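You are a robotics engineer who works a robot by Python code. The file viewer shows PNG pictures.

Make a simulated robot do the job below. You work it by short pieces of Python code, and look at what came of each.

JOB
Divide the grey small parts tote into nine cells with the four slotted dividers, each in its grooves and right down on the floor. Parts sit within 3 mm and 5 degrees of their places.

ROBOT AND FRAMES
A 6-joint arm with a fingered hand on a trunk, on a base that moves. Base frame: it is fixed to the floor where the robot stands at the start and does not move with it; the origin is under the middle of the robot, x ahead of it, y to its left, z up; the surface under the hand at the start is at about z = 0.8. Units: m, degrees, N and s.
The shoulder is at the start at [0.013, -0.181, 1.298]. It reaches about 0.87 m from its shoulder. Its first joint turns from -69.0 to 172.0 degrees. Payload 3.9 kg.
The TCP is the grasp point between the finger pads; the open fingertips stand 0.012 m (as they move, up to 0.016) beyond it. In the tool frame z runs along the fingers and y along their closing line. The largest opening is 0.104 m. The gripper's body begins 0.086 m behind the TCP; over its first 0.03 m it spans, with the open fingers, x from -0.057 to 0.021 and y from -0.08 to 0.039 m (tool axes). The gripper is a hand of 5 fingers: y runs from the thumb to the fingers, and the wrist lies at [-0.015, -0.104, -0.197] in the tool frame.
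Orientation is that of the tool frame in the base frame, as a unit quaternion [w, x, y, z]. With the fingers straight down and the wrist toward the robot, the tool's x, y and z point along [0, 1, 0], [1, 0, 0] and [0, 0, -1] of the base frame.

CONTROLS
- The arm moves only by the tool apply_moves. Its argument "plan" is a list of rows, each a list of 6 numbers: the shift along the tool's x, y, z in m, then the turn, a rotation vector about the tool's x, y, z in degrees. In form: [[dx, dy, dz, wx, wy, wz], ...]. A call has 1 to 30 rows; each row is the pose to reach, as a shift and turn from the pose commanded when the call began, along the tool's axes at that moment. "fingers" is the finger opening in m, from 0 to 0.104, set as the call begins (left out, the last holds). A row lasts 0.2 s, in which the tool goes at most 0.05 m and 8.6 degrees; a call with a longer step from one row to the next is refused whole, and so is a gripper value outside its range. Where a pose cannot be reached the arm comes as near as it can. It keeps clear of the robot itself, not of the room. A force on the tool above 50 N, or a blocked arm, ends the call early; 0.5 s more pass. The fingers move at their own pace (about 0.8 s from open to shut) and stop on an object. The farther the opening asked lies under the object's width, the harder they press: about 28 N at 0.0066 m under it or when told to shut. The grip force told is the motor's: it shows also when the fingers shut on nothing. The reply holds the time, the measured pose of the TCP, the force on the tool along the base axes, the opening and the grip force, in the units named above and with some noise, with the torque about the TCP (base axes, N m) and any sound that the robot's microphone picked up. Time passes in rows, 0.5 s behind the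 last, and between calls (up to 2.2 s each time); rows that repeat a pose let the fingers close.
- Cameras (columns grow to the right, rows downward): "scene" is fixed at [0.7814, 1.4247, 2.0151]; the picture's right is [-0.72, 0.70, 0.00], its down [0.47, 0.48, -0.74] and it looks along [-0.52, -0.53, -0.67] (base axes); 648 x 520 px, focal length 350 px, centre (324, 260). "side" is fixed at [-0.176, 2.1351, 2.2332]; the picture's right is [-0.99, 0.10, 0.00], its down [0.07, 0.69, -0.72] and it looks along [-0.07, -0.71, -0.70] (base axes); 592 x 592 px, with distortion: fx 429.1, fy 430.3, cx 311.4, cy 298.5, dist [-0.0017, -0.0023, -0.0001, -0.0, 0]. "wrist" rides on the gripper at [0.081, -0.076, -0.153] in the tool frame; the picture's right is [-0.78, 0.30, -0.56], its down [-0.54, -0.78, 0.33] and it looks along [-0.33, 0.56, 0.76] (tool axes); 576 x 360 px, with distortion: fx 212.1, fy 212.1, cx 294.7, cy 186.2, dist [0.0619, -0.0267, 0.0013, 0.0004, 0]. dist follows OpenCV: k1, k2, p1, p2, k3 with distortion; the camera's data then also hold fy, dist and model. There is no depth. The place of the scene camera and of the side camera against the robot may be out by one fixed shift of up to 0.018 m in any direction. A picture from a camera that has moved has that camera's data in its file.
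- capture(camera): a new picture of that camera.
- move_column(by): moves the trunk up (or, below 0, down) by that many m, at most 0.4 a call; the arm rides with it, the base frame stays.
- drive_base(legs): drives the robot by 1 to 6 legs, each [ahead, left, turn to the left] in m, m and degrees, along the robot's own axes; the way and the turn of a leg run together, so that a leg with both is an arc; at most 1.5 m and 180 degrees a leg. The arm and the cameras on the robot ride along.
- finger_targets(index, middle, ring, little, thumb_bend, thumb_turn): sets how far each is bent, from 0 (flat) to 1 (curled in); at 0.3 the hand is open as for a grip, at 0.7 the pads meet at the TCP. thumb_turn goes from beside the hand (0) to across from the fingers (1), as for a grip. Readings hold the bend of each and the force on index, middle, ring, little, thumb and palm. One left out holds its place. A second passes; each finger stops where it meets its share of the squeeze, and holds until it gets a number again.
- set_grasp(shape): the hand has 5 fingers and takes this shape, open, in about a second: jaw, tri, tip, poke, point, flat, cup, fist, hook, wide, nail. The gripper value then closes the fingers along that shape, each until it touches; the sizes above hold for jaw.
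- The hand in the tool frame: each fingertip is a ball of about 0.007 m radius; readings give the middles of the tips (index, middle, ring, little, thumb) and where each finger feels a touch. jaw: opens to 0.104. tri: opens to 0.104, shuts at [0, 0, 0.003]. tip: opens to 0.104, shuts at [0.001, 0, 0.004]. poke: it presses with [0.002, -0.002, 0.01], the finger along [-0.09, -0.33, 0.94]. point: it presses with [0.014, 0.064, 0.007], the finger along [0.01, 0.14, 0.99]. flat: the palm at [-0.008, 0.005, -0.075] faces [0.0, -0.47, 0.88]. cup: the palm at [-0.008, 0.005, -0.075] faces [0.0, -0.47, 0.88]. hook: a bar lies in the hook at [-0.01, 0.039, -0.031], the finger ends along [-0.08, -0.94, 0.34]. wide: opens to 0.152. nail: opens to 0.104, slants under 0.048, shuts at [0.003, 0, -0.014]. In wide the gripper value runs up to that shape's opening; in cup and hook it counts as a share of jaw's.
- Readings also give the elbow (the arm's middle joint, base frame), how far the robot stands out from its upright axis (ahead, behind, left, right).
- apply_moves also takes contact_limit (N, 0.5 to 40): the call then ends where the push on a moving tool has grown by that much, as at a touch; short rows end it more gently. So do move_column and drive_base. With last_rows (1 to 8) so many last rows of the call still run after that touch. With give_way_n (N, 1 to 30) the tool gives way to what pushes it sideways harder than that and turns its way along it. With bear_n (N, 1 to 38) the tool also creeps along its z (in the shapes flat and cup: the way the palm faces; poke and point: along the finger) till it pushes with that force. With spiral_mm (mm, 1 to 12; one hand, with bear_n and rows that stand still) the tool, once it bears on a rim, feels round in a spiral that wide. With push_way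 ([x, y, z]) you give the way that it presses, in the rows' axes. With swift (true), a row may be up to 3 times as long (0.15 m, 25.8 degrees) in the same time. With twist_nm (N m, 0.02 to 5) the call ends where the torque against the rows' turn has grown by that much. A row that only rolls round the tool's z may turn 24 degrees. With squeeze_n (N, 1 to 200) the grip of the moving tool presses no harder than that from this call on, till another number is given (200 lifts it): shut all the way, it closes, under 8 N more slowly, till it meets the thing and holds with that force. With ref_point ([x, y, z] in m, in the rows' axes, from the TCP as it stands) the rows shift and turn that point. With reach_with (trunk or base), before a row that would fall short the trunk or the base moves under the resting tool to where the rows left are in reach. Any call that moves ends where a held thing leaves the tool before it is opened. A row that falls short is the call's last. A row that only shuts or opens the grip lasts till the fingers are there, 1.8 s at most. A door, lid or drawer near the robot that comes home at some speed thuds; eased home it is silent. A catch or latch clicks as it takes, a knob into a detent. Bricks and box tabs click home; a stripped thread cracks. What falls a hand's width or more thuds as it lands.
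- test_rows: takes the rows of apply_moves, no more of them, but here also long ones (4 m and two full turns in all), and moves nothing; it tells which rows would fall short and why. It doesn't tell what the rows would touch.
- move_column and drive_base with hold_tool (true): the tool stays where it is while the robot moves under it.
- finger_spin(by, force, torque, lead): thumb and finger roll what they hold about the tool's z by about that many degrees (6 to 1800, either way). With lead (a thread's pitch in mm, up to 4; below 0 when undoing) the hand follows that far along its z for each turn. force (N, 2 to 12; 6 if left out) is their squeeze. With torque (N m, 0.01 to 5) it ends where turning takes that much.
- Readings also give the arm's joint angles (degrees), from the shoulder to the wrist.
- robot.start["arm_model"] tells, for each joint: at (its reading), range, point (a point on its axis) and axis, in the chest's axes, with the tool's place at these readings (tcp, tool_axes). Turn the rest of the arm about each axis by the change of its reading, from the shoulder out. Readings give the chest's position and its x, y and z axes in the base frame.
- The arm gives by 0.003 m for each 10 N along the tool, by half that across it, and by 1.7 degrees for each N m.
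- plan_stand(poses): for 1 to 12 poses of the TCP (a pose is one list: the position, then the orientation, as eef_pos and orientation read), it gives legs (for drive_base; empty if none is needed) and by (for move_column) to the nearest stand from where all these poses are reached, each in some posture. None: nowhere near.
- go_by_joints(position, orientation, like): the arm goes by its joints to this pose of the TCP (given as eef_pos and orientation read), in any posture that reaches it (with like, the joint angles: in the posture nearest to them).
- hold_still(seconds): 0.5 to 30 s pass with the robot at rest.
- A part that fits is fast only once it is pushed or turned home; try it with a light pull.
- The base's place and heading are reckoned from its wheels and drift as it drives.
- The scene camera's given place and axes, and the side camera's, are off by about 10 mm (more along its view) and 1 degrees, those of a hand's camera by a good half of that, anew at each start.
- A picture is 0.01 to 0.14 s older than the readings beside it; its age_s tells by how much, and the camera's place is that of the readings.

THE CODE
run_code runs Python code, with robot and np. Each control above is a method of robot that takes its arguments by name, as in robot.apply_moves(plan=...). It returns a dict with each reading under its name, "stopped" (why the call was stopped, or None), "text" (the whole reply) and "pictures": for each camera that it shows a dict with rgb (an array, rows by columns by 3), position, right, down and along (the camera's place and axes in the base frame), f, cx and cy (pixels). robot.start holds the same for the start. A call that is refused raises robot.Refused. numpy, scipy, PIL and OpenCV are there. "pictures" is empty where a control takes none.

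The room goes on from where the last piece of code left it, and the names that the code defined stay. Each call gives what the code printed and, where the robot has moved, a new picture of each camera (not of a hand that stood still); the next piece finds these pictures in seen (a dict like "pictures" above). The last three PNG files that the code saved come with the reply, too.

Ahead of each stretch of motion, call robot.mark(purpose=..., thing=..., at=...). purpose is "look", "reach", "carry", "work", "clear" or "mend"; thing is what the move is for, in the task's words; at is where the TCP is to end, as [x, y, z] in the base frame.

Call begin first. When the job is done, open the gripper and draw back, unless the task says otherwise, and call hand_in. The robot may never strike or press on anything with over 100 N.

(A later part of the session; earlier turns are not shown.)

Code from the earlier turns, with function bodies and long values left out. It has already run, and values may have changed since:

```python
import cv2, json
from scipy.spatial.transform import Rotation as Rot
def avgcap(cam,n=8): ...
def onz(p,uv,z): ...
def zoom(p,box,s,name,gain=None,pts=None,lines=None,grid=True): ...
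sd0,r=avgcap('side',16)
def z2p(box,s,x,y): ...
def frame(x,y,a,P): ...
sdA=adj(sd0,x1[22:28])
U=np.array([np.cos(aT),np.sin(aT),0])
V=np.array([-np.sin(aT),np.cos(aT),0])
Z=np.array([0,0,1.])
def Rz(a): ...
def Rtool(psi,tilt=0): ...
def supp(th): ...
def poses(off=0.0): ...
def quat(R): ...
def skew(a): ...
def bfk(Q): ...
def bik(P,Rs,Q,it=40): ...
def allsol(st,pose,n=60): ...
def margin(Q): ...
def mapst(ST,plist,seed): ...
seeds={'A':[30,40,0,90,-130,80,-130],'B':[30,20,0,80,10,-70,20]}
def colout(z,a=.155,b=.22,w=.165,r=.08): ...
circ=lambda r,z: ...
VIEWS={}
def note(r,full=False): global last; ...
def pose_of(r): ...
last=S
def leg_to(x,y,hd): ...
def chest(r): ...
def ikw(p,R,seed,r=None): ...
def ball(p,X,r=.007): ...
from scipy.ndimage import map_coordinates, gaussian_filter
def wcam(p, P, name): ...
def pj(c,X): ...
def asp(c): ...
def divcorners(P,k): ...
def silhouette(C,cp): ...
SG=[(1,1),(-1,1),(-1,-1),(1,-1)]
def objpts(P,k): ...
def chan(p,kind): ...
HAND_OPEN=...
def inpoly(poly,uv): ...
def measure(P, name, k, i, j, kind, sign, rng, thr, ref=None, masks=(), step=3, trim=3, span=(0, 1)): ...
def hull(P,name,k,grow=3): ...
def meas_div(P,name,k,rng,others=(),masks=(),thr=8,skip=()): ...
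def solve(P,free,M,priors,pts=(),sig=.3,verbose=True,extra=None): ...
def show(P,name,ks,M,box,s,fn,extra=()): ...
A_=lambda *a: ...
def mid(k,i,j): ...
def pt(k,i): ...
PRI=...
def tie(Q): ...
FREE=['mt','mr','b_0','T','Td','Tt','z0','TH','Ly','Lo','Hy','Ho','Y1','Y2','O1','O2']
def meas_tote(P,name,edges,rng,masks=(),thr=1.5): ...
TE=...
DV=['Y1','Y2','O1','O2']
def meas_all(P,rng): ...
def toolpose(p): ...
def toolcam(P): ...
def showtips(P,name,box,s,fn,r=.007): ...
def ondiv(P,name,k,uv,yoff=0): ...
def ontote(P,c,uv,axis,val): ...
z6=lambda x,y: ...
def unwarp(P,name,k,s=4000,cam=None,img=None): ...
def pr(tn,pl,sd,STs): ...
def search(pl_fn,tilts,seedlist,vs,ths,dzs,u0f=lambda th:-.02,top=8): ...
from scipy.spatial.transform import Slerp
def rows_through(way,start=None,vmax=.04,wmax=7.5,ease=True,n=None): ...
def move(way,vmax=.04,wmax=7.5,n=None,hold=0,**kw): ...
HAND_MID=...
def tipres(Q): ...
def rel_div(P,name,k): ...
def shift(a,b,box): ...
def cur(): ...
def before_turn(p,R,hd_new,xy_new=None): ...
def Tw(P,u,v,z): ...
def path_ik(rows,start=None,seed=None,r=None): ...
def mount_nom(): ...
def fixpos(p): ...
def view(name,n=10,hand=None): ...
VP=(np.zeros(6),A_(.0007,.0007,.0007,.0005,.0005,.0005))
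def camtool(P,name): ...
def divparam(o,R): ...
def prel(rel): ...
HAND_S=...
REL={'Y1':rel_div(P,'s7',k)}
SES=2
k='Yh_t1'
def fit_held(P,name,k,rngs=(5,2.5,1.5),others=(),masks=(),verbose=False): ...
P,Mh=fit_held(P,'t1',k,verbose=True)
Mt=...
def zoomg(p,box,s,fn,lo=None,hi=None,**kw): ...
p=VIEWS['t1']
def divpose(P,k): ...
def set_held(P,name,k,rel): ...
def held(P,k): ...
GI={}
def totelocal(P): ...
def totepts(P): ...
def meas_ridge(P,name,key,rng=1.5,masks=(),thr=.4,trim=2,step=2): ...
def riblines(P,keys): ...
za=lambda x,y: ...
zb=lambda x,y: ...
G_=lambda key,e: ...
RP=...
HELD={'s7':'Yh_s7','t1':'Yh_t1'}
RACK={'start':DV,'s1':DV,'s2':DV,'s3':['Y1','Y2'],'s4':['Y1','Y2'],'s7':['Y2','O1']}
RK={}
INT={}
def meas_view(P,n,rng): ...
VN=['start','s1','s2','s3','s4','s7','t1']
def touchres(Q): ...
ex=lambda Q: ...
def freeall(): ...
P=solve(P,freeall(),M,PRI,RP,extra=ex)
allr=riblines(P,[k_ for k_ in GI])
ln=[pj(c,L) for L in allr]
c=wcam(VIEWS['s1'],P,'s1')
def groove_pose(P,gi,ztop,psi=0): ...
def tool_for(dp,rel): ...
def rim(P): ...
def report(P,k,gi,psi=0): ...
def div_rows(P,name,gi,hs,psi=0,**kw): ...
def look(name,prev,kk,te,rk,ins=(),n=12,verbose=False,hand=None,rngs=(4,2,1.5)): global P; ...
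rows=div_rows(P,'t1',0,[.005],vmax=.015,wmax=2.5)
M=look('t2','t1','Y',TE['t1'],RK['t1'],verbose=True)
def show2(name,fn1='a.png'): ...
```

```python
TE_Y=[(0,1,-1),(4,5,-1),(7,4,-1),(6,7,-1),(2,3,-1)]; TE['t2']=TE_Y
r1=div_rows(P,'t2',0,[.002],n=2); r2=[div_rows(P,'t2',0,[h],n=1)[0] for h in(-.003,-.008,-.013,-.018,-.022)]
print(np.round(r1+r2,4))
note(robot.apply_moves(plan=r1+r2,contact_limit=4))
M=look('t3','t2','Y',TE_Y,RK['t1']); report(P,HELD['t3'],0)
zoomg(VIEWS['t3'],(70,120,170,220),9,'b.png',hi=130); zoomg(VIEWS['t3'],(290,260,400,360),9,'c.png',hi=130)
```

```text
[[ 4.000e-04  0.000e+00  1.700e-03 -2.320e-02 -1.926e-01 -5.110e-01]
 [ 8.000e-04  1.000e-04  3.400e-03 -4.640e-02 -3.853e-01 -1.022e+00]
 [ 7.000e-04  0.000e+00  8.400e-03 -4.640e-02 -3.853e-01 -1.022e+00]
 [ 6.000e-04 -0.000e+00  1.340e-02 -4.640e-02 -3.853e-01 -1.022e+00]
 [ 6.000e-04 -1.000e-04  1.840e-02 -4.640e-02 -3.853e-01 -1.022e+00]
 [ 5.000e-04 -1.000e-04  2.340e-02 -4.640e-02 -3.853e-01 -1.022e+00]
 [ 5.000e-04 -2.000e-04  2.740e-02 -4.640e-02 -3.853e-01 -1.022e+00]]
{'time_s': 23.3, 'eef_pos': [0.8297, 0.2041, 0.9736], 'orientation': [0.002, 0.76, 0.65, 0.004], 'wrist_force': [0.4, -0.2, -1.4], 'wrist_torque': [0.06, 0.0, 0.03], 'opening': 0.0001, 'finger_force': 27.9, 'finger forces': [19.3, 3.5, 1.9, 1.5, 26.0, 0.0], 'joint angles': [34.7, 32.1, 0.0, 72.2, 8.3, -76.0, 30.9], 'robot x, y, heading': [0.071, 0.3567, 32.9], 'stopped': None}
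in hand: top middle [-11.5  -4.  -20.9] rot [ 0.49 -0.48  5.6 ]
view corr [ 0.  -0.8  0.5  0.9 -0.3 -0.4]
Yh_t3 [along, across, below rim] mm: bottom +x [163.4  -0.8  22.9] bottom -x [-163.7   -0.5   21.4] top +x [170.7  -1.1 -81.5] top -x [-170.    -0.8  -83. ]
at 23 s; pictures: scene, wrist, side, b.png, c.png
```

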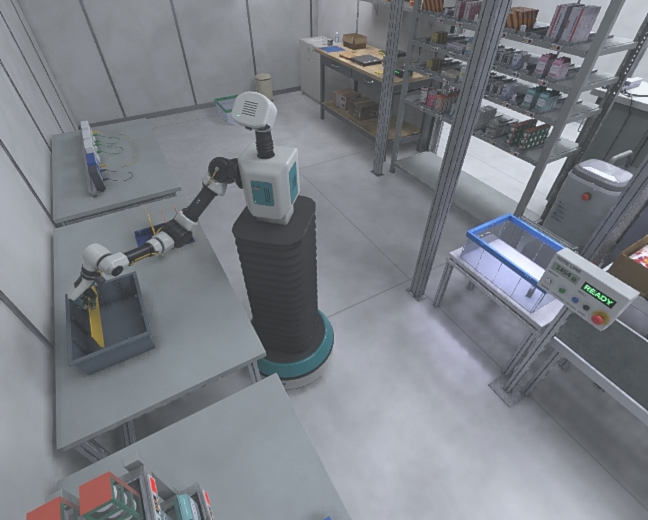

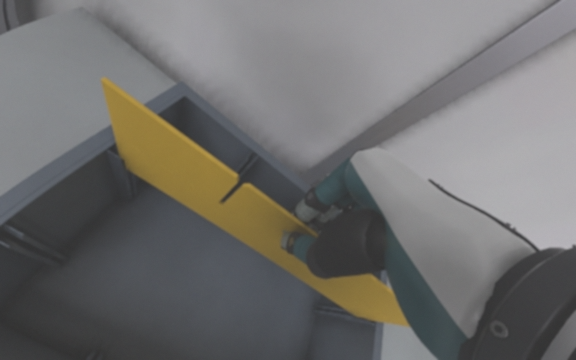

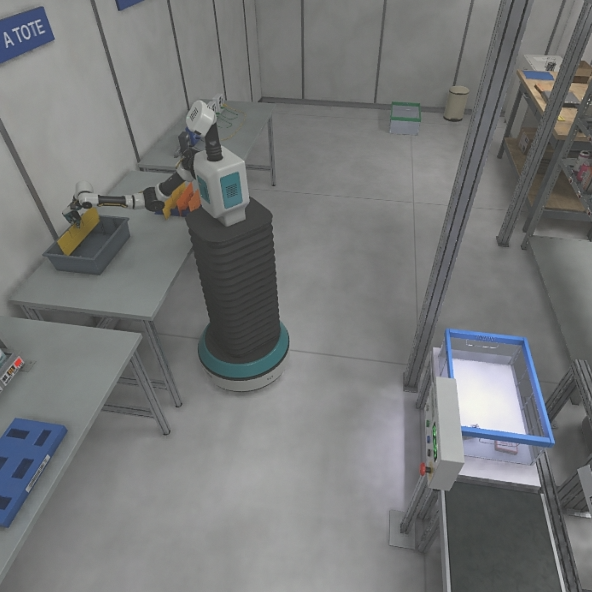

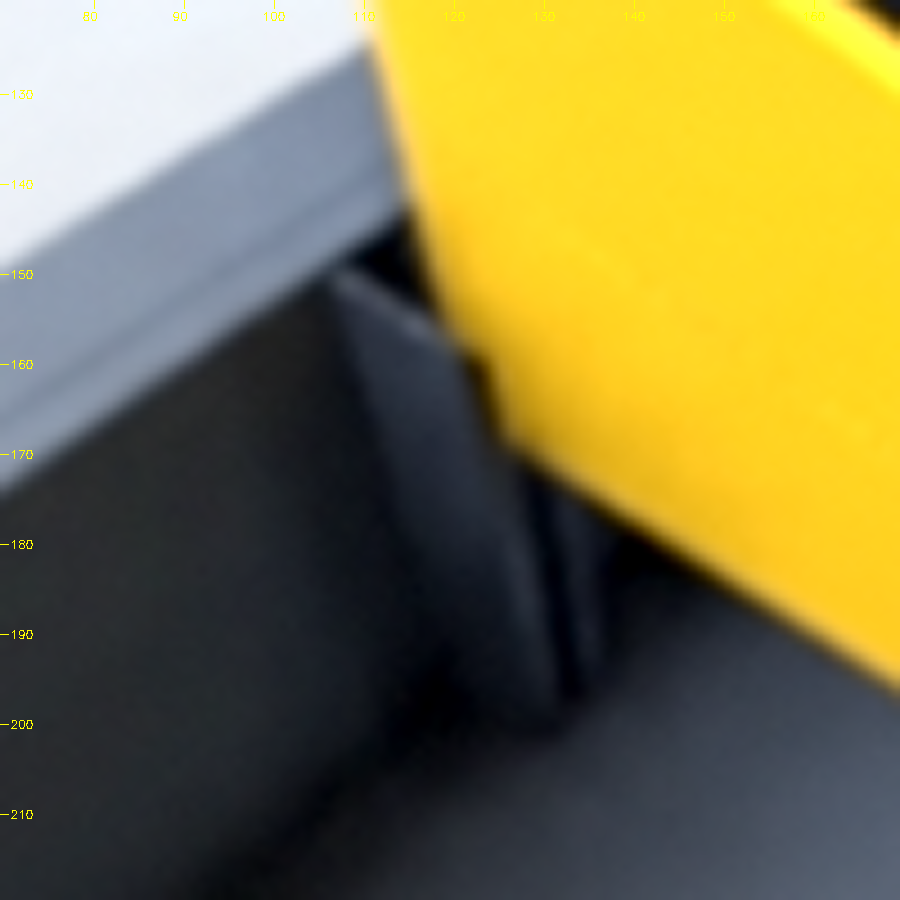

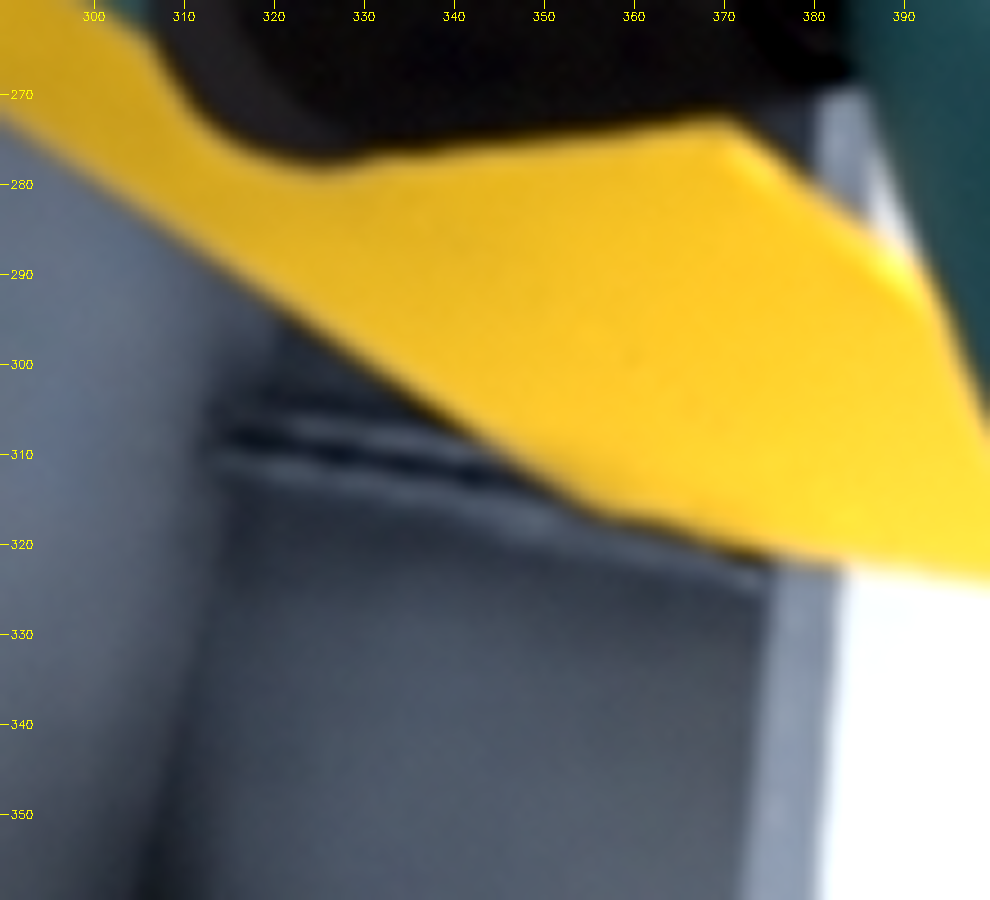

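```python
rows=[div_rows(P,'t3',0,[h],n=1)[0] for h in(-.035,-.05,-.065,-.08,-.095,-.105,-.110,-.114,-.118)]
print(np.round(rows[-1],4))
note(robot.apply_moves(plan=rows,contact_limit=8),True)
M=look('t4','t3','Y',TE_Y,RK['t1']); report(P,HELD['t4'],0)
show2('t4')
```

```text
[-6.000e-04 -2.000e-04  9.580e-02  1.135e-01  2.650e-01  4.990e-02]
time_s: 27.9
eef_pos: [0.8325, 0.2035, 0.8873]
orientation: [0.003, 0.759, 0.651, 0.009]
wrist_force: [-0.1, 0.2, 2.2]
wrist_torque: [-0.03, 0.0, 0.11]
opening: 0.0001
finger_force: 27.7
shape: jaw
bend: [0.7, 0.71, 0.71, 0.72, 0.69, 1.0]
finger forces: [19.0, 3.1, 3.9, 1.8, 28.3, 0.0]
fingertips: [[0.0064, 0.0023, 0.0037], [-0.0121, 0.0026, 0.0036], [-0.0264, 0.0011, -0.0002], [-0.0424, -0.0011, -0.0132], [0.0015, -0.0088, 0.0036]]
touch: [[0.007, 0.0001, 0.0035], [-0.0108, -0.002, 0.0034], [-0.026, -0.0033, 0.0003], [-0.0411, -0.0051, -0.0134], [-0.0002, -0.0038, 0.0027]]
joint angles: [32.4, 28.6, 0.0, 60.3, 5.4, -61.6, 31.8]
elbow: [0.4124, 0.175, 1.0671]
joints allow a turn about the tool's z of: [50.0, -60.0]
trunk travel left (down, up): [-0.4, 0.057]
robot x, y, heading: [0.071, 0.3567, 32.9]
stands out: [0.602, 0.317, 0.284, 0.604]
chest position: [0.0485, 0.3386, 1.2972]
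chest axes: [[0.8415, 0.5401, -0.0107], [-0.5401, 0.8416, 0.0033], [0.0108, 0.003, 0.9999]]
stopped in row 9: the force on the tool changed by as much as was asked; the commanded pose now lies on the row's line, as far along as the tool got
in hand: top middle [ -3.5  -3.7 -21.9] rot [ 0.74 -0.56  5.88]
view corr [-3.4 -0.5  0.8  0.4 -0.3  1. ]
Yh_t4 [along, across, below rim] mm: bottom +x [171.5  -1.6 107.2] bottom -x [-155.7   -2.3  107.1] top +x [178.3  -1.8   2.8] top -x [-162.4   -2.5    2.7]
at 28 s; pictures: scene, wrist, side, a.png
```

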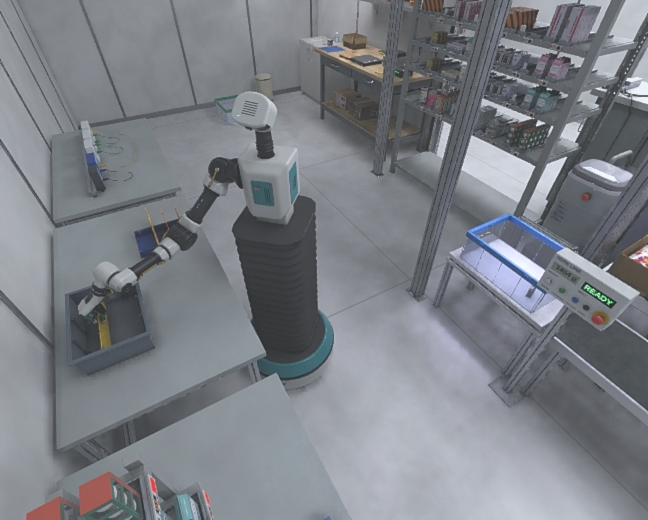

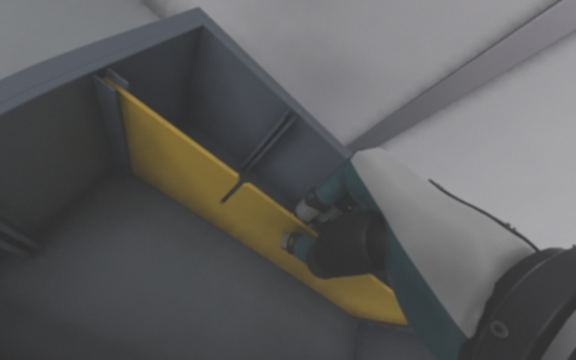

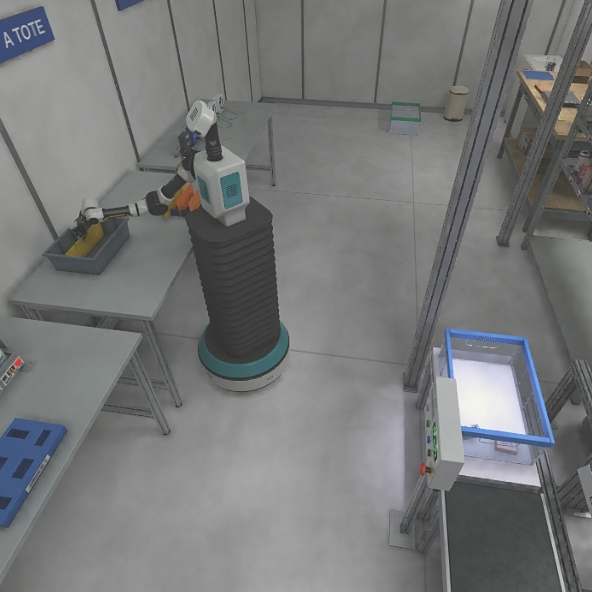

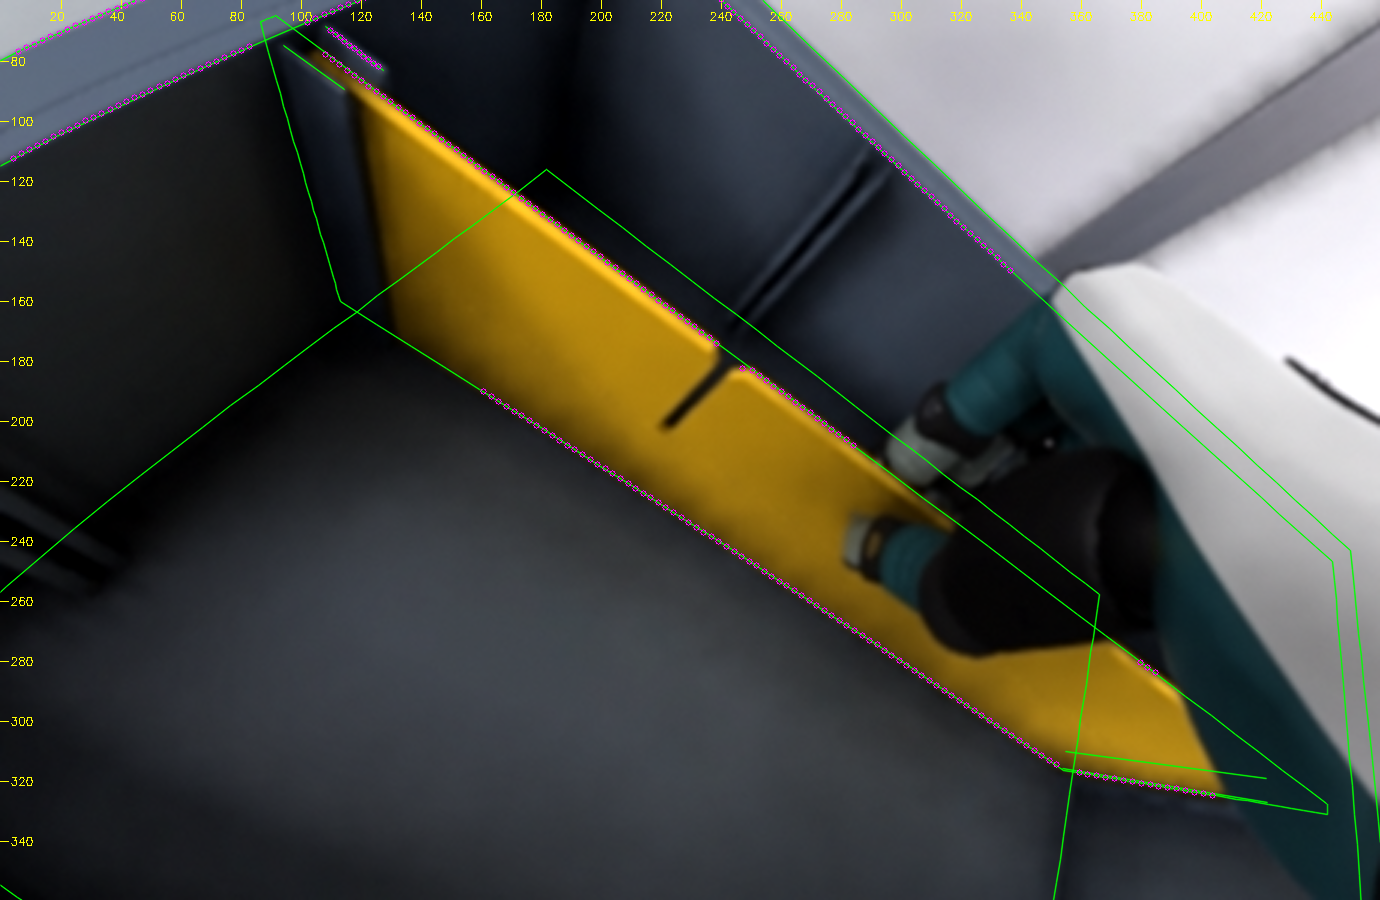

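```python
_meas_div=meas_div
NOEND=set()
def meas_div(P,name,k,rng,others=(),masks=(),thr=8,skip=()):
    if (name,k) in NOEND or k in NOEND: skip=[(0,1),(2,3),(4,5),(6,7)]
    return _meas_div(P,name,k,rng,others,masks,thr,skip)
print(shift('t3','t4',(212,168,256,210)),shift('t2','t3',(212,168,256,210)))
for n in('t3','t4'):
    a=chan(VIEWS[n],'col'); b=chan(VIEWS['t2'],'col'); w=np.eye(2,3,dtype=np.float32); cv2.findTransformECC(b[182:210,212:250].copy(),a[182:210,212:250].copy(),w,cv2.MOTION_TRANSLATION); print(n,w[:,2])
k='Yh_t4'; NOEND.add(k); P[k]=P['Yh_t3'].copy(); PRI[k]=(P[k].copy(),A_(.0002,.003,.003,.02,.02,.02))
RK['t4']=[('top',0,1,1),('top',0,1,-1),('front',2,1,1),('front',2,1,-1),('top',2,1,1),('top',2,1,-1)]
TE['t4']=[(0,1,-1),(4,5,-1),(7,4,-1),(3,0,0)]
def meas_view(P,n,rng):
    hs=[hull(P,n,HELD[n])] if n in HELD else []; ins=INT.get(n,[]); hi=[hull(P,n,k_) for k_ in ins]
    M=meas_tote(P,n,TE.get(n,[]),rng,masks=hs+hi)
    for k_ in RACK.get(n,[]): M+=meas_div(P,n,k_,rng,others=RACK[n],masks=hs)
    for k_ in ins: M+=[m for m in meas_div(P,n,k_,rng,others=ins,masks=hs)]
    if n in HELD: M+=meas_div(P,n,HELD[n],rng,others=RACK.get(n,[])+[] )
    for key in RK.get(n,[]):
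        m=meas_ridge(P,n,key,min(rng,1.5),masks=hs+hi)
        if m: M.append(m)
    return M
PRI['v_t4']=(np.zeros(6),A_(.003,.003,.002,.001,.001,.003))
for rng in(4,2.5,1.5):
    M=meas_view(P,'t4',rng); P=solve(P,['v_t4',k],M,PRI,verbose=rng<2)
report(P,k,0); show(P,'t4',[k,'T'],M,(0,0,460,360),3,'a.png',extra=riblines(P,list(GI)))
```

```text
[ 0.66 -0.54] [0.   0.03]
t3 [ 0.0965933  -0.02459259]
t4 [ 0.47065866 -0.4126985 ]
t4 T 0 1 68 med -0.32 sd 0.15 | t4 T 4 5 72 med 0.20 sd 0.11 | t4 T 7 4 60 med 0.12 sd 0.11 | t4 T 3 0 66 med 0.06 sd 0.10 | t4 Yh_t4 1 5 79 med 0.01 sd 0.15 | t4 Yh_t4 2 6 73 med 0.03 sd 0.15 | t4 T 20 21 11 med -0.01 sd 0.05 | t4 T 24 25 2 med -0.54 sd 0.07 | t4 T 54 55 25 med 0.10 sd 0.16 | t4 T 58 59 25 med -0.15 sd 0.11 | t4 T 52 53 2 med -0.11 sd 0.09 | t4 T 56 57 2 med 0.17 sd 0.04 | 
pts []
v_t4 [-0.0034 -0.0006  0.001   0.0003  0.0006  0.0018] +- [0.0002 0.0003 0.0002 0.0009 0.0009 0.0011]
Yh_t4 [-0.0115 -0.004  -0.0213  0.0151 -0.0092  0.1023] +- [0.0002 0.0015 0.0024 0.0071 0.0074 0.0035]
Yh_t4 [along, across, below rim] mm: bottom +x [163.4  -1.6 107.8] bottom -x [-163.8   -1.9  107.7] top +x [170.2  -1.4   3.4] top -x [-170.5   -1.7    3.3]
at 28 s; pictures: a.png
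```

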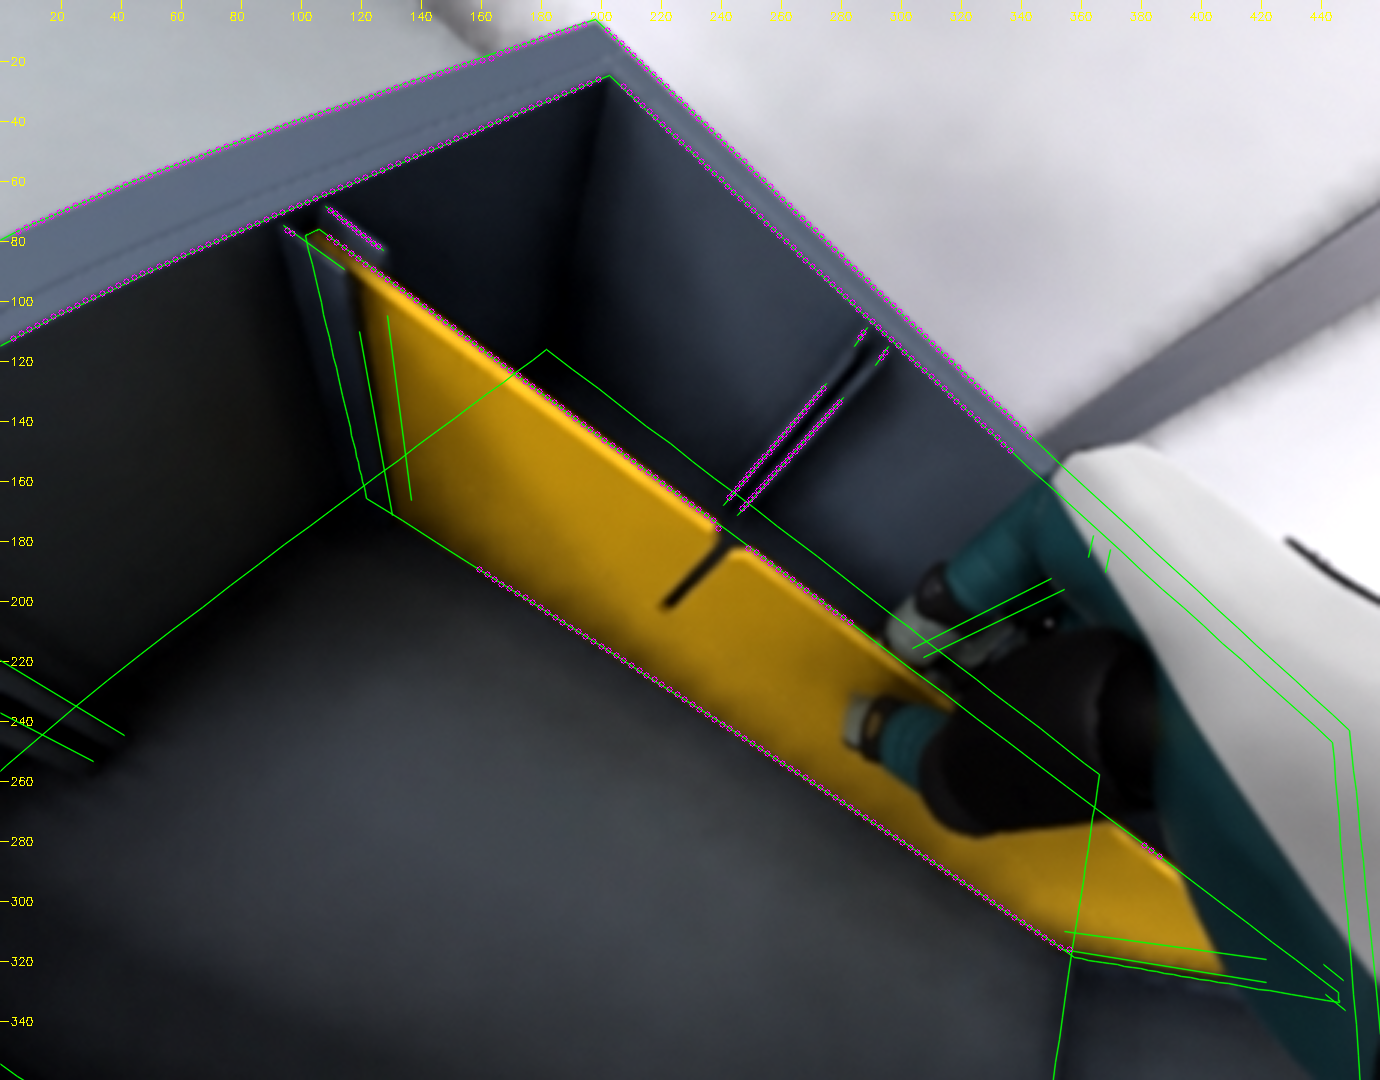

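```python
robot.mark(purpose='work',thing='first yellow divider',at=np.round(last['eef_pos'],3).tolist())
note(robot.apply_moves(plan=[[0]*6]*4,bear_n=15),True)
def look_in(name,prev,kk,te,rk,ins=(),verbose=False):
    global P
    p=view(name,12,HAND_S); k=kk+'h_'+name; HELD[name]=k; NOEND.add(k); P[k]=P[HELD[prev]].copy(); PRI[k]=(P[k].copy(),A_(.0003,.003,.003,.02,.02,.02)); TE[name]=te; RK[name]=rk; INT[name]=list(ins)
    P['v_'+name]=P['v_'+prev].copy()*.5; PRI['v_'+name]=(np.zeros(6),A_(.003,.003,.002,.001,.001,.003))
    for rng in(4,2.5,1.5):
        M=meas_view(P,name,rng); P=solve(P,['v_'+name,k],M,PRI,verbose=verbose and rng<2)
    prel(held(P,k)); print('view corr',(P['v_'+name]*1000).round(1)); return M
M=look_in('t5','t4','Y',TE['t4'],RK['t4']); report(P,HELD['t5'],0)
a=[VIEWS[n] for n in('t4','t5')]
zoomg(a[0],(80,50,160,120),10,'a.png',hi=140); zoomg(a[1],(80,50,160,120),10,'b.png',hi=140)
```

```text
time_s: 28.9
eef_pos: [0.8345, 0.2044, 0.8873]
orientation: [0.007, 0.759, 0.652, 0.011]
wrist_force: [-2.7, 0.0, 14.6]
mean force: [-0.91, -0.57, 9.01]
wrist_torque: [-0.05, 0.09, 0.08]
opening: 0.0001
finger_force: 27.9
shape: jaw
bend: [0.7, 0.71, 0.71, 0.72, 0.69, 1.0]
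finger forces: [19.4, 3.0, 4.1, 1.8, 30.8, 0.1]
fingertips: [[0.0064, 0.0023, 0.0037], [-0.0121, 0.0026, 0.0036], [-0.0264, 0.0011, -0.0002], [-0.0424, -0.0011, -0.0132], [0.0015, -0.0088, 0.0036]]
touch: [[0.0075, 0.0004, 0.0041], [-0.0096, -0.0018, 0.0025], [-0.0259, -0.0041, 0.0001], [-0.0412, -0.0047, -0.0119], [0.0001, -0.0037, 0.0028]]
joint angles: [32.6, 28.5, 0.0, 59.5, 5.1, -60.6, 31.8]
elbow: [0.4112, 0.1767, 1.0655]
joints allow a turn about the tool's z of: [50.0, -60.0]
trunk travel left (down, up): [-0.4, 0.057]
robot x, y, heading: [0.0709, 0.3567, 32.9]
stands out: [0.602, 0.317, 0.284, 0.604]
chest position: [0.0464, 0.34, 1.298]
chest axes: [[0.8416, 0.5401, -0.0091], [-0.5401, 0.8416, 0.002], [0.0087, 0.0032, 1.0]]
in hand: top middle [-11.5  -3.8 -21.9] rot [ 1.32 -0.61  5.96]
view corr [-3.9 -1.   1.1  0.4  0.7 -0.1]
Yh_t5 [along, across, below rim] mm: bottom +x [163.4  -1.6 107.7] bottom -x [-163.7   -2.   107.5] top +x [170.3  -1.5   3.3] top -x [-170.4   -1.9    3.1]
at 29 s; pictures: scene, wrist, side, a.png, b.png
```

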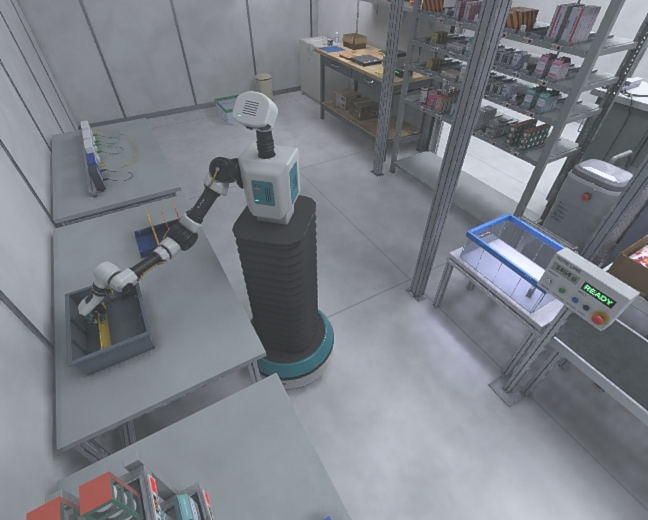

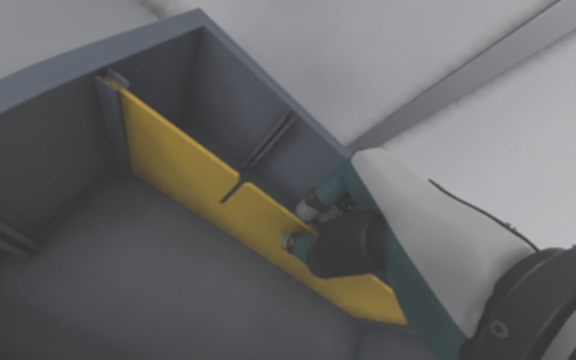

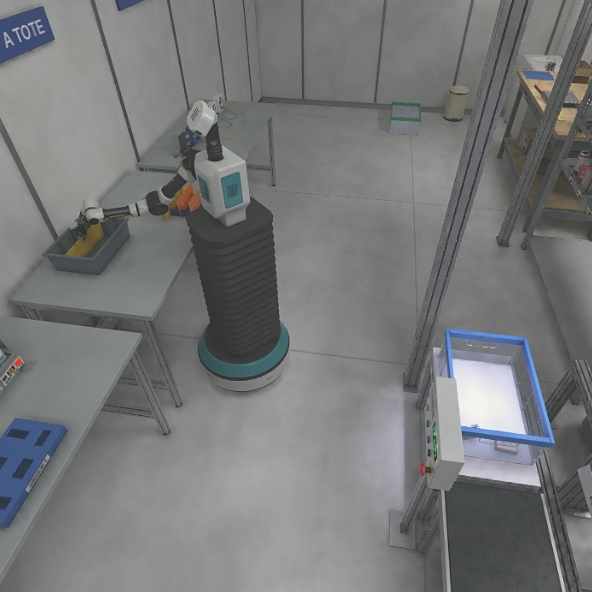

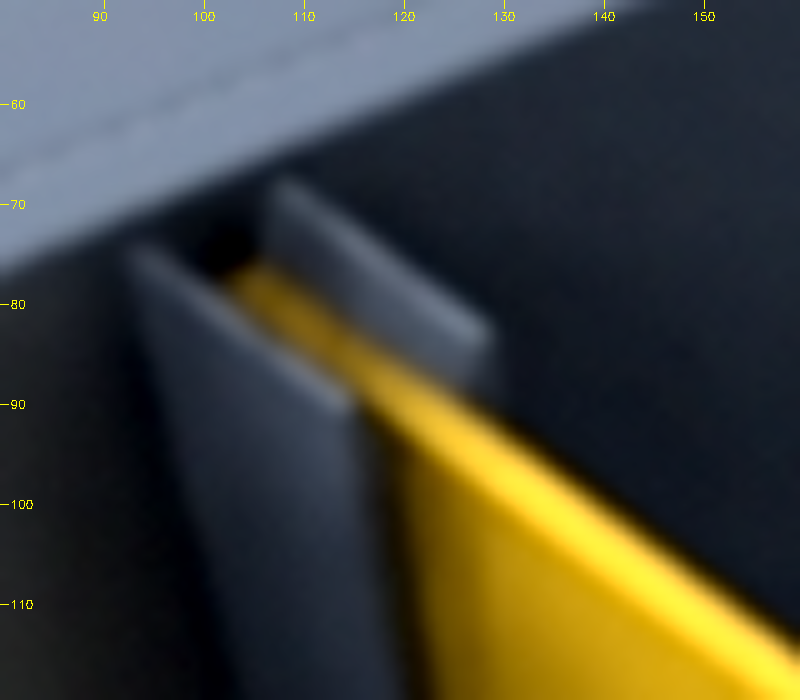

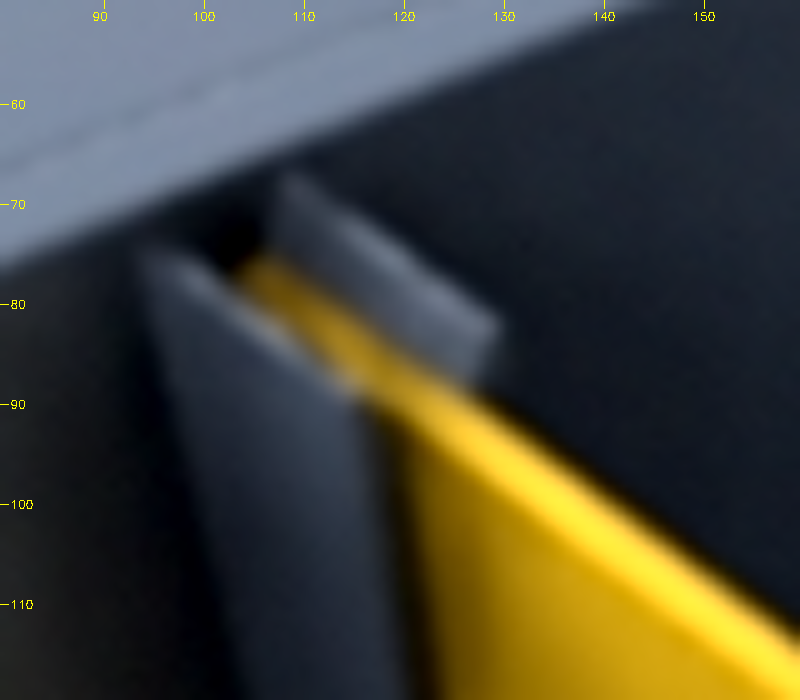

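```python
sd1,_=avgcap('side',6); sc1,_=avgcap('scene',6)
zoom(sd0,(130,290,210,420),7,'a.png'); zoom(sd1,(170,130,290,300),6,'b.png')
X=onz(sdA,[(179,405)],0)[0]; print('left front foot',X@U,X@V)
for c_ in([.41,.723,0],[.102,-.524,0]): print(np.array(c_)@U,np.array(c_)@V)
uY2,vY2=P['Y2'][:3]@U,P['Y2'][:3]@V; tc=np.r_[P['T'][:2],0]; tu,tv=tc@U,tc@V; print(uY2,vY2,tu,tv)
for dz in(0,.05):
  for tl in(-15,-25):
    print('dz',dz,'tilt',tl); ths=np.arange(40,86,5); print('         ',' '.join('%3d'%t for t in ths))
    for v0 in(-.1,-.15,-.2,-.25,-.3):
        M_,EZ,Qs=mapst([(-.03,v0,th,dz) for th in ths],[(uY2,vY2-.015,.89,180,tl),(uY2,vY2-.015,.95,180,tl),(uY2,vY2-.015,1.02,180,tl)],[10,45,0,85,88,-90,-120])
        print('  v0 %.2f'%v0,' '.join(('%3d'%m if m>0 else '  .') for m in M_))
    ths=np.arange(20,71,5); M_,EZ,Qs=mapst([(-.02,.36,th,dz) for th in ths],[(tu-.056,tv+.01,.885,-5,tl),(tu-.056,tv+.01,1.04,-5,tl)],seeds['B'])
    print('  place',dict(zip(ths.tolist(),M_.round(0).tolist())))
```

```text
left front foot 0.2674201221545876 0.7691050887771145
0.2201153534666327 0.8014850161844944
0.22742449588979669 -0.48296800998541495
0.4696897930713462 -0.11604652536964903 0.7247518920811142 0.39347297883538307
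dz 0 tilt -15
           40  45  50  55  60  65  70  75  80  85
  v0 -0.10   .   3   .   .   .   .   .   .   .   .
  v0 -0.15   .   .   7   .   .   .   .   .   .   .
  v0 -0.20   .   .   .  11   .   .   .   .   .   .
  v0 -0.25   .   .   .   0  14   .   .   .   .   .
  v0 -0.30   .   .   .   .   2  16   .   .   .   .
  place {20: 8.0, 25: 15.0, 30: 21.0, 35: 21.0, 40: 18.0, 45: 14.0, 50: 10.0, 55: 8.0, 60: 7.0, 65: -99.0, 70: -99.0}
dz 0 tilt -25
           40  45  50  55  60  65  70  75  80  85
  v0 -0.10   2   6   .   .   .   .   .   .   .   .
  v0 -0.15   .   7   1   .   .   .   .   .   .   .
  v0 -0.20   .   .  11   .   .   .   .   .   .   .
  v0 -0.25   .   .   3  15   .   .   .   .   .   .
  v0 -0.30   .   .   .   5  18   .   .   .   .   .
  place {20: -16.0, 25: 3.0, 30: 14.0, 35: 22.0, 40: 19.0, 45: 15.0, 50: 11.0, 55: 7.0, 60: 3.0, 65: 3.0, 70: -99.0}
dz 0.05 tilt -15
           40  45  50  55  60  65  70  75  80  85
  v0 -0.10   .   3   2   .   .   .   .   .   .   .
  v0 -0.15   .   .   6   .   .   .   .   .   .   .
  v0 -0.20   .   .   .  10   .   .   .   .   .   .
  v0 -0.25   .   .   .   1  13   .   .   .   .   .
  v0 -0.30   .   .   .   .   4  15   .   .   .   .
  place {20: -13.0, 25: 4.0, 30: 15.0, 35: 23.0, 40: 24.0, 45: 20.0, 50: 17.0, 55: 14.0, 60: 13.0, 65: -99.0, 70: -99.0}
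dz 0.05 tilt -25
           40  45  50  55  60  65  70  75  80  85
  v0 -0.10   2  12   .   .   .   .   .   .   .   .
  v0 -0.15   .   7  12   .   .   .   .   .   .   .
  v0 -0.20   .   0  11  10   .   .   .   .   .   .
  v0 -0.25   .   .   4  14   9   .   .   .   .   .
  v0 -0.30   .   .   .   7  17  10   .   .   .   .
  place {20: -99.0, 25: -99.0, 30: -2.0, 35: 10.0, 40: 19.0, 45: 20.0, 50: 16.0, 55: 13.0, 60: 9.0, 65: 8.0, 70: -99.0}
at 29 s; pictures: a.png, b.png
```

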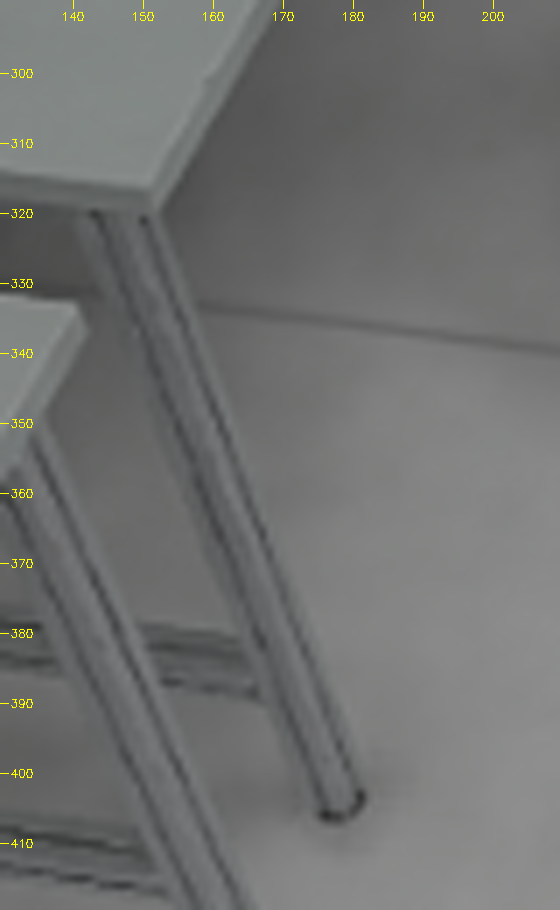

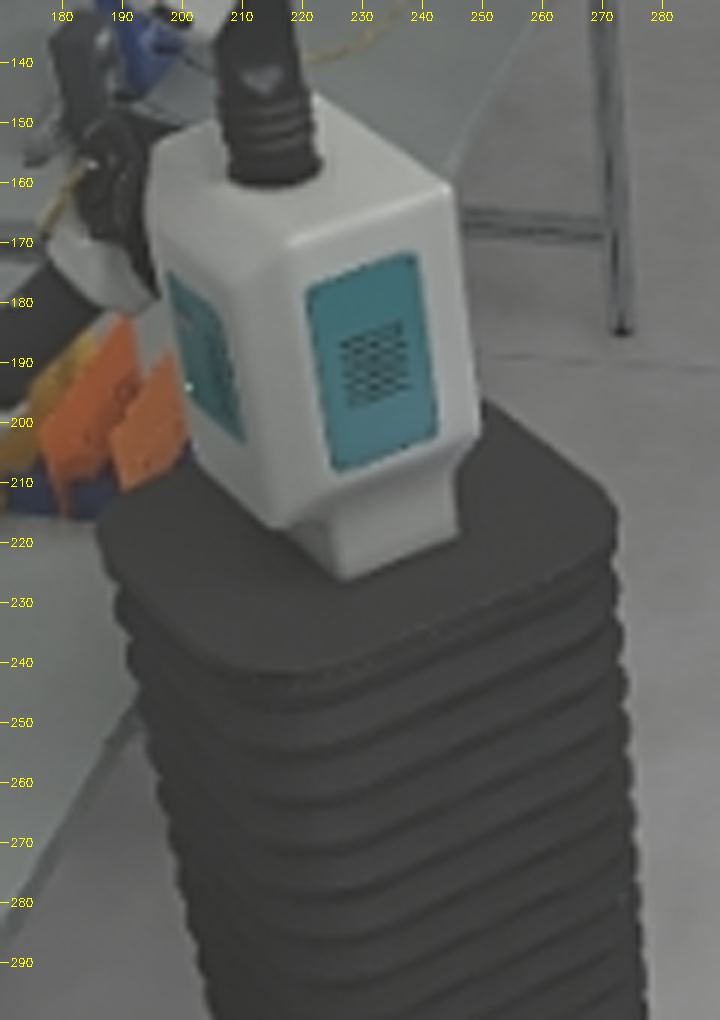

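```python
def toodo(P,p,R):
    """fit frame -> the present odometry frame"""
    b=P.get('b_%d'%SES,np.zeros(3)); c=np.r_[last['robot x, y, heading'][:2],0]; Q=Rz(-b[2]); return Q@(p-c-np.r_[b[:2],0])+c,Q@R
tl=-20
ths=np.arange(50,66,1); M_,EZ,Qs=mapst([(-.03,-.25,th,0) for th in ths],[(uY2,vY2-.012,.89,180,tl),(uY2,vY2-.012,.95,180,tl),(uY2,vY2-.012,1.02,180,tl)],[10,45,0,85,88,-90,-120]); print(dict(zip(ths.tolist(),M_.round(0).tolist())))
i=M_.argmax(); print(Qs[i].round(0),EZ[i])
thP=float(ths[i]); STP=(-.03*U-.25*V)[:2]; hdP=thP-14.2
o,R=divpose(P,'Y2'); Rg=Rtool(P['Y2'][3]+np.pi,np.radians(tl)); gY2=o-.010*V-.021*Z
pre,Rpre=toodo(P,gY2+.085*Z,Rg); pb,Rb_=before_turn(pre,Rpre,hdP,STP)
tp,tR=cur(); pb1=pb.copy()
def yawpath(p0,R0_,p1,R1,dpsi,n=6,bump=0):
    Rm=Rz(-dpsi)@R1; sl=Slerp([0,1],Rot.from_matrix([R0_,Rm]))
    return [(p0+(p1-p0)*t+bump*np.sin(np.pi*t)*Z,Rz(dpsi*t)@sl(t).as_matrix()) for t in np.linspace(0,1,n+1)[1:]]
def yawof(R): return np.arctan2(R[1,1],R[0,1])
dpsi=(yawof(Rb_)-yawof(tR))%(2*np.pi); print(np.degrees(dpsi),pb,pb@U,pb@V)
up=(tp+.075*Z,tR)
way=[up]+yawpath(*up,pb,Rb_,dpsi,8,bump=.02)
rows=[[0,0,-.003,0,0,0]]*2+rows_through(way,vmax=.035,wmax=8.2); print(len(rows))
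print(path_ik(rows)); print(robot.test_rows(plan=rows)['text'])
```

```text
{50: -99.0, 51: -99.0, 52: 0.0, 53: 3.0, 54: 5.0, 55: 8.0, 56: 11.0, 57: 13.0, 58: 15.0, 59: 14.0, 60: 9.0, 61: 3.0, 62: -4.0, 63: -99.0, 64: -99.0, 65: -99.0}
[[   7.   49.    0.   96.   92. -100. -117.]
 [   8.   58.    0.  102.  101.  -98. -110.]
 [  11.   67.    0.  106.  111.  -97. -105.]] 1.0867063523990594
163.35040273712934 [0.57207058 0.25495155 0.9741044 ] 0.49204966408058004 0.3874947287939927
26
[[  33.   29.   59.    6.  -60.   31.    0.   34.]
 [  33.   29.   59.    6.  -60.   31.    0.   34.]
 [  33.   29.   61.    6.  -63.   31.    0.   36.]
 [  34.   31.   66.    7.  -68.   31.    0.   41.]
 [  34.   32.   70.   10.  -72.   29.    0.   43.]
 [  30.   35.   76.   16.  -73.   23.    0.   42.]
 [  27.   37.   81.   22.  -73.   17.    0.   42.]
 [  24.   40.   85.   29.  -73.   11.    0.   42.]
 [  21.   43.   89.   35.  -72.    5.    0.   42.]
 [  19.   46.   92.   42.  -71.   -0.    0.   39.]
 [  16.   49.   94.   48.  -70.   -6.    0.   36.]
 [  13.   53.   97.   55.  -68.  -13.    0.   32.]
 [  11.   56.   99.   62.  -67.  -19.    0.   29.]
 [   9.   59.  100.   69.  -66.  -27.    0.   26.]
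 [   7.   62.  101.   75.  -65.  -34.    0.   23.]
 [   6.   64.  102.   82.  -64.  -42.    0.   21.]
 [   5.   66.  102.   87.  -65.  -51.    0.   19.]
 [   4.   68.  103.   92.  -66.  -59.    0.   17.]
 [   4.   68.  103.   97.  -69.  -67.    0.   17.]
 [   4.   68.  103.  100.  -72.  -75.    0.   17.]
 [   4.   68.  103.  102.  -76.  -82.    0.   17.]
 [   5.   67.  103.  104.  -80.  -88.    0.   18.]
 [   6.   66.  103.  105.  -85.  -95.    0.   19.]
 [   7.   64.  103.  105.  -90. -100.    0.   21.]
 [   8.   62.  103.  105.  -95. -106.    0.   20.]
 [   8.   61.  104.  105.  -98. -108.    0.   17.]]
every row is in reach
fingertips at the last pose, as now bent (base frame): [[0.567, 0.252, 0.961], [0.574, 0.266, 0.967], [0.582, 0.278, 0.976], [0.587, 0.286, 0.993], [0.579, 0.251, 0.963]]
at 29 s; pictures: scene, wrist, side
```

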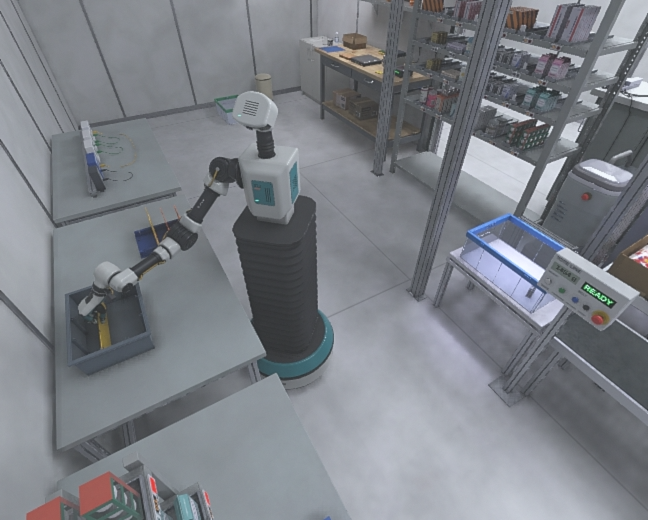

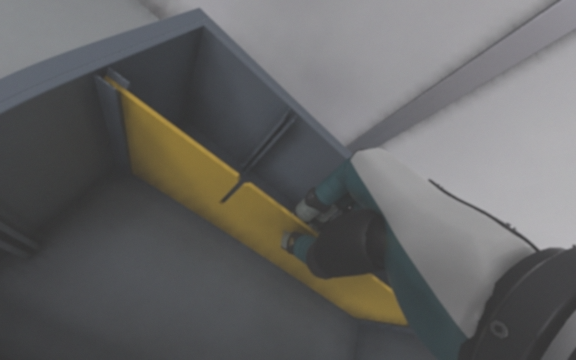

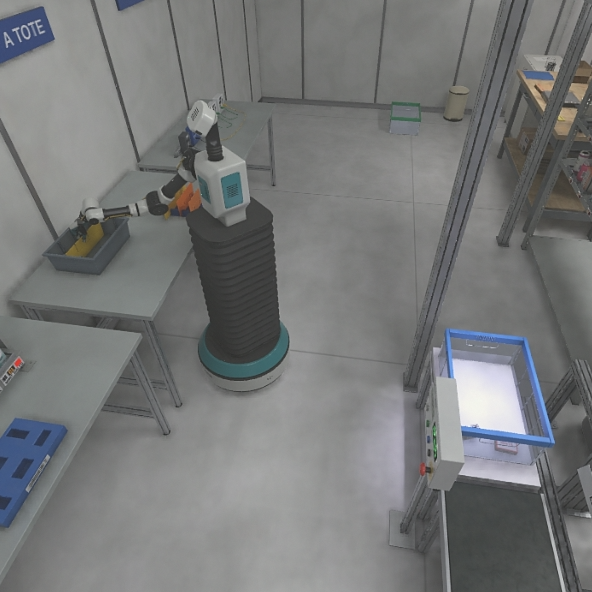

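```python
robot.mark(purpose='clear',thing='first yellow divider',at=up[0].round(3).tolist())
rows=[[0,0,-.003,0,0,0]]*2+rows_through([up],vmax=.035)
note(robot.apply_moves(plan=rows,fingers=.036))
p=view('t6',12,HAND_MID); o,R=groove_pose(P,0,rim(P)-.005); P['Ya']=divparam(o,R); PRI['Ya']=(P['Ya'].copy(),A_(.003,.003,.004,.01,.02,.01)); NOEND.add('Ya')
TE['t6']=[(0,1,-1),(4,5,-1),(7,4,-1),(3,0,0),(6,7,-1),(2,3,-1)]; INT['t6']=['Ya']
RK['t6']=[('top',g,1,s) for g in(0,1) for s in(1,-1)]+[('front',2,1,1),('front',2,1,-1),('front',1,-1,1),('front',1,-1,-1)]
PRI['v_t6']=(np.zeros(6),A_(.003,.003,.002,.001,.001,.003))
for rng in(4,2.5,1.5):
    M=meas_view(P,'t6',rng); P=solve(P,['v_t6','Ya'],M,PRI,verbose=rng<2)
report(P,'Ya',0); show(P,'t6',['Ya','T'],M,(0,0,460,360),3,'a.png',extra=riblines(P,RK['t6']))
```

```text
{'time_s': 30.7, 'eef_pos': [0.8321, 0.2039, 0.9518], 'orientation': [0.003, 0.759, 0.651, 0.008], 'wrist_force': [0.5, 0.0, 0.2], 'wrist_torque': [-0.04, -0.02, 0.02], 'opening': 0.038, 'finger_force': 0.1, 'finger forces': [0.0, 0.0, 0.0, 0.0, 0.0, 0.1], 'joint angles': [33.7, 31.3, 0.0, 69.6, 7.8, -72.2, 31.4], 'robot x, y, heading': [0.0709, 0.3567, 32.9], 'stopped': None}
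t6 T 0 1 63 med -0.73 sd 0.50 | t6 T 4 5 73 med -0.03 sd 0.66 | t6 T 7 4 48 med 0.12 sd 0.31 | t6 T 3 0 52 med 0.31 sd 0.31 | t6 T 6 7 18 med 0.12 sd 0.12 | t6 T 2 3 15 med -0.07 sd 0.28 | t6 Ya 1 5 67 med -0.00 sd 0.13 | t6 Ya 2 6 80 med 0.01 sd 0.11 | t6 T 36 37 3 med -0.29 sd 0.02 | t6 T 54 55 17 med -0.21 sd 0.17 | t6 T 58 59 17 med -0.35 sd 0.05 | 
pts []
v_t6 [-0.0006  0.0005 -0.0002 -0.0005  0.0006 -0.0069] +- [0.0002 0.0003 0.0002 0.0008 0.0009 0.001 ]
Ya [ 8.274e-01  1.965e-01  9.084e-01 -2.588e-01  5.100e-03 -1.000e-04] +- [0.0016 0.0029 0.0034 0.0032 0.0055 0.0077]
Ya [along, across, below rim] mm: bottom +x [163.6   1.2 109. ] bottom -x [-163.6   -1.9  108.9] top +x [170.3   1.8   4.6] top -x [-170.3   -1.4    4.5]
at 31 s; pictures: scene, wrist, side, a.png
```

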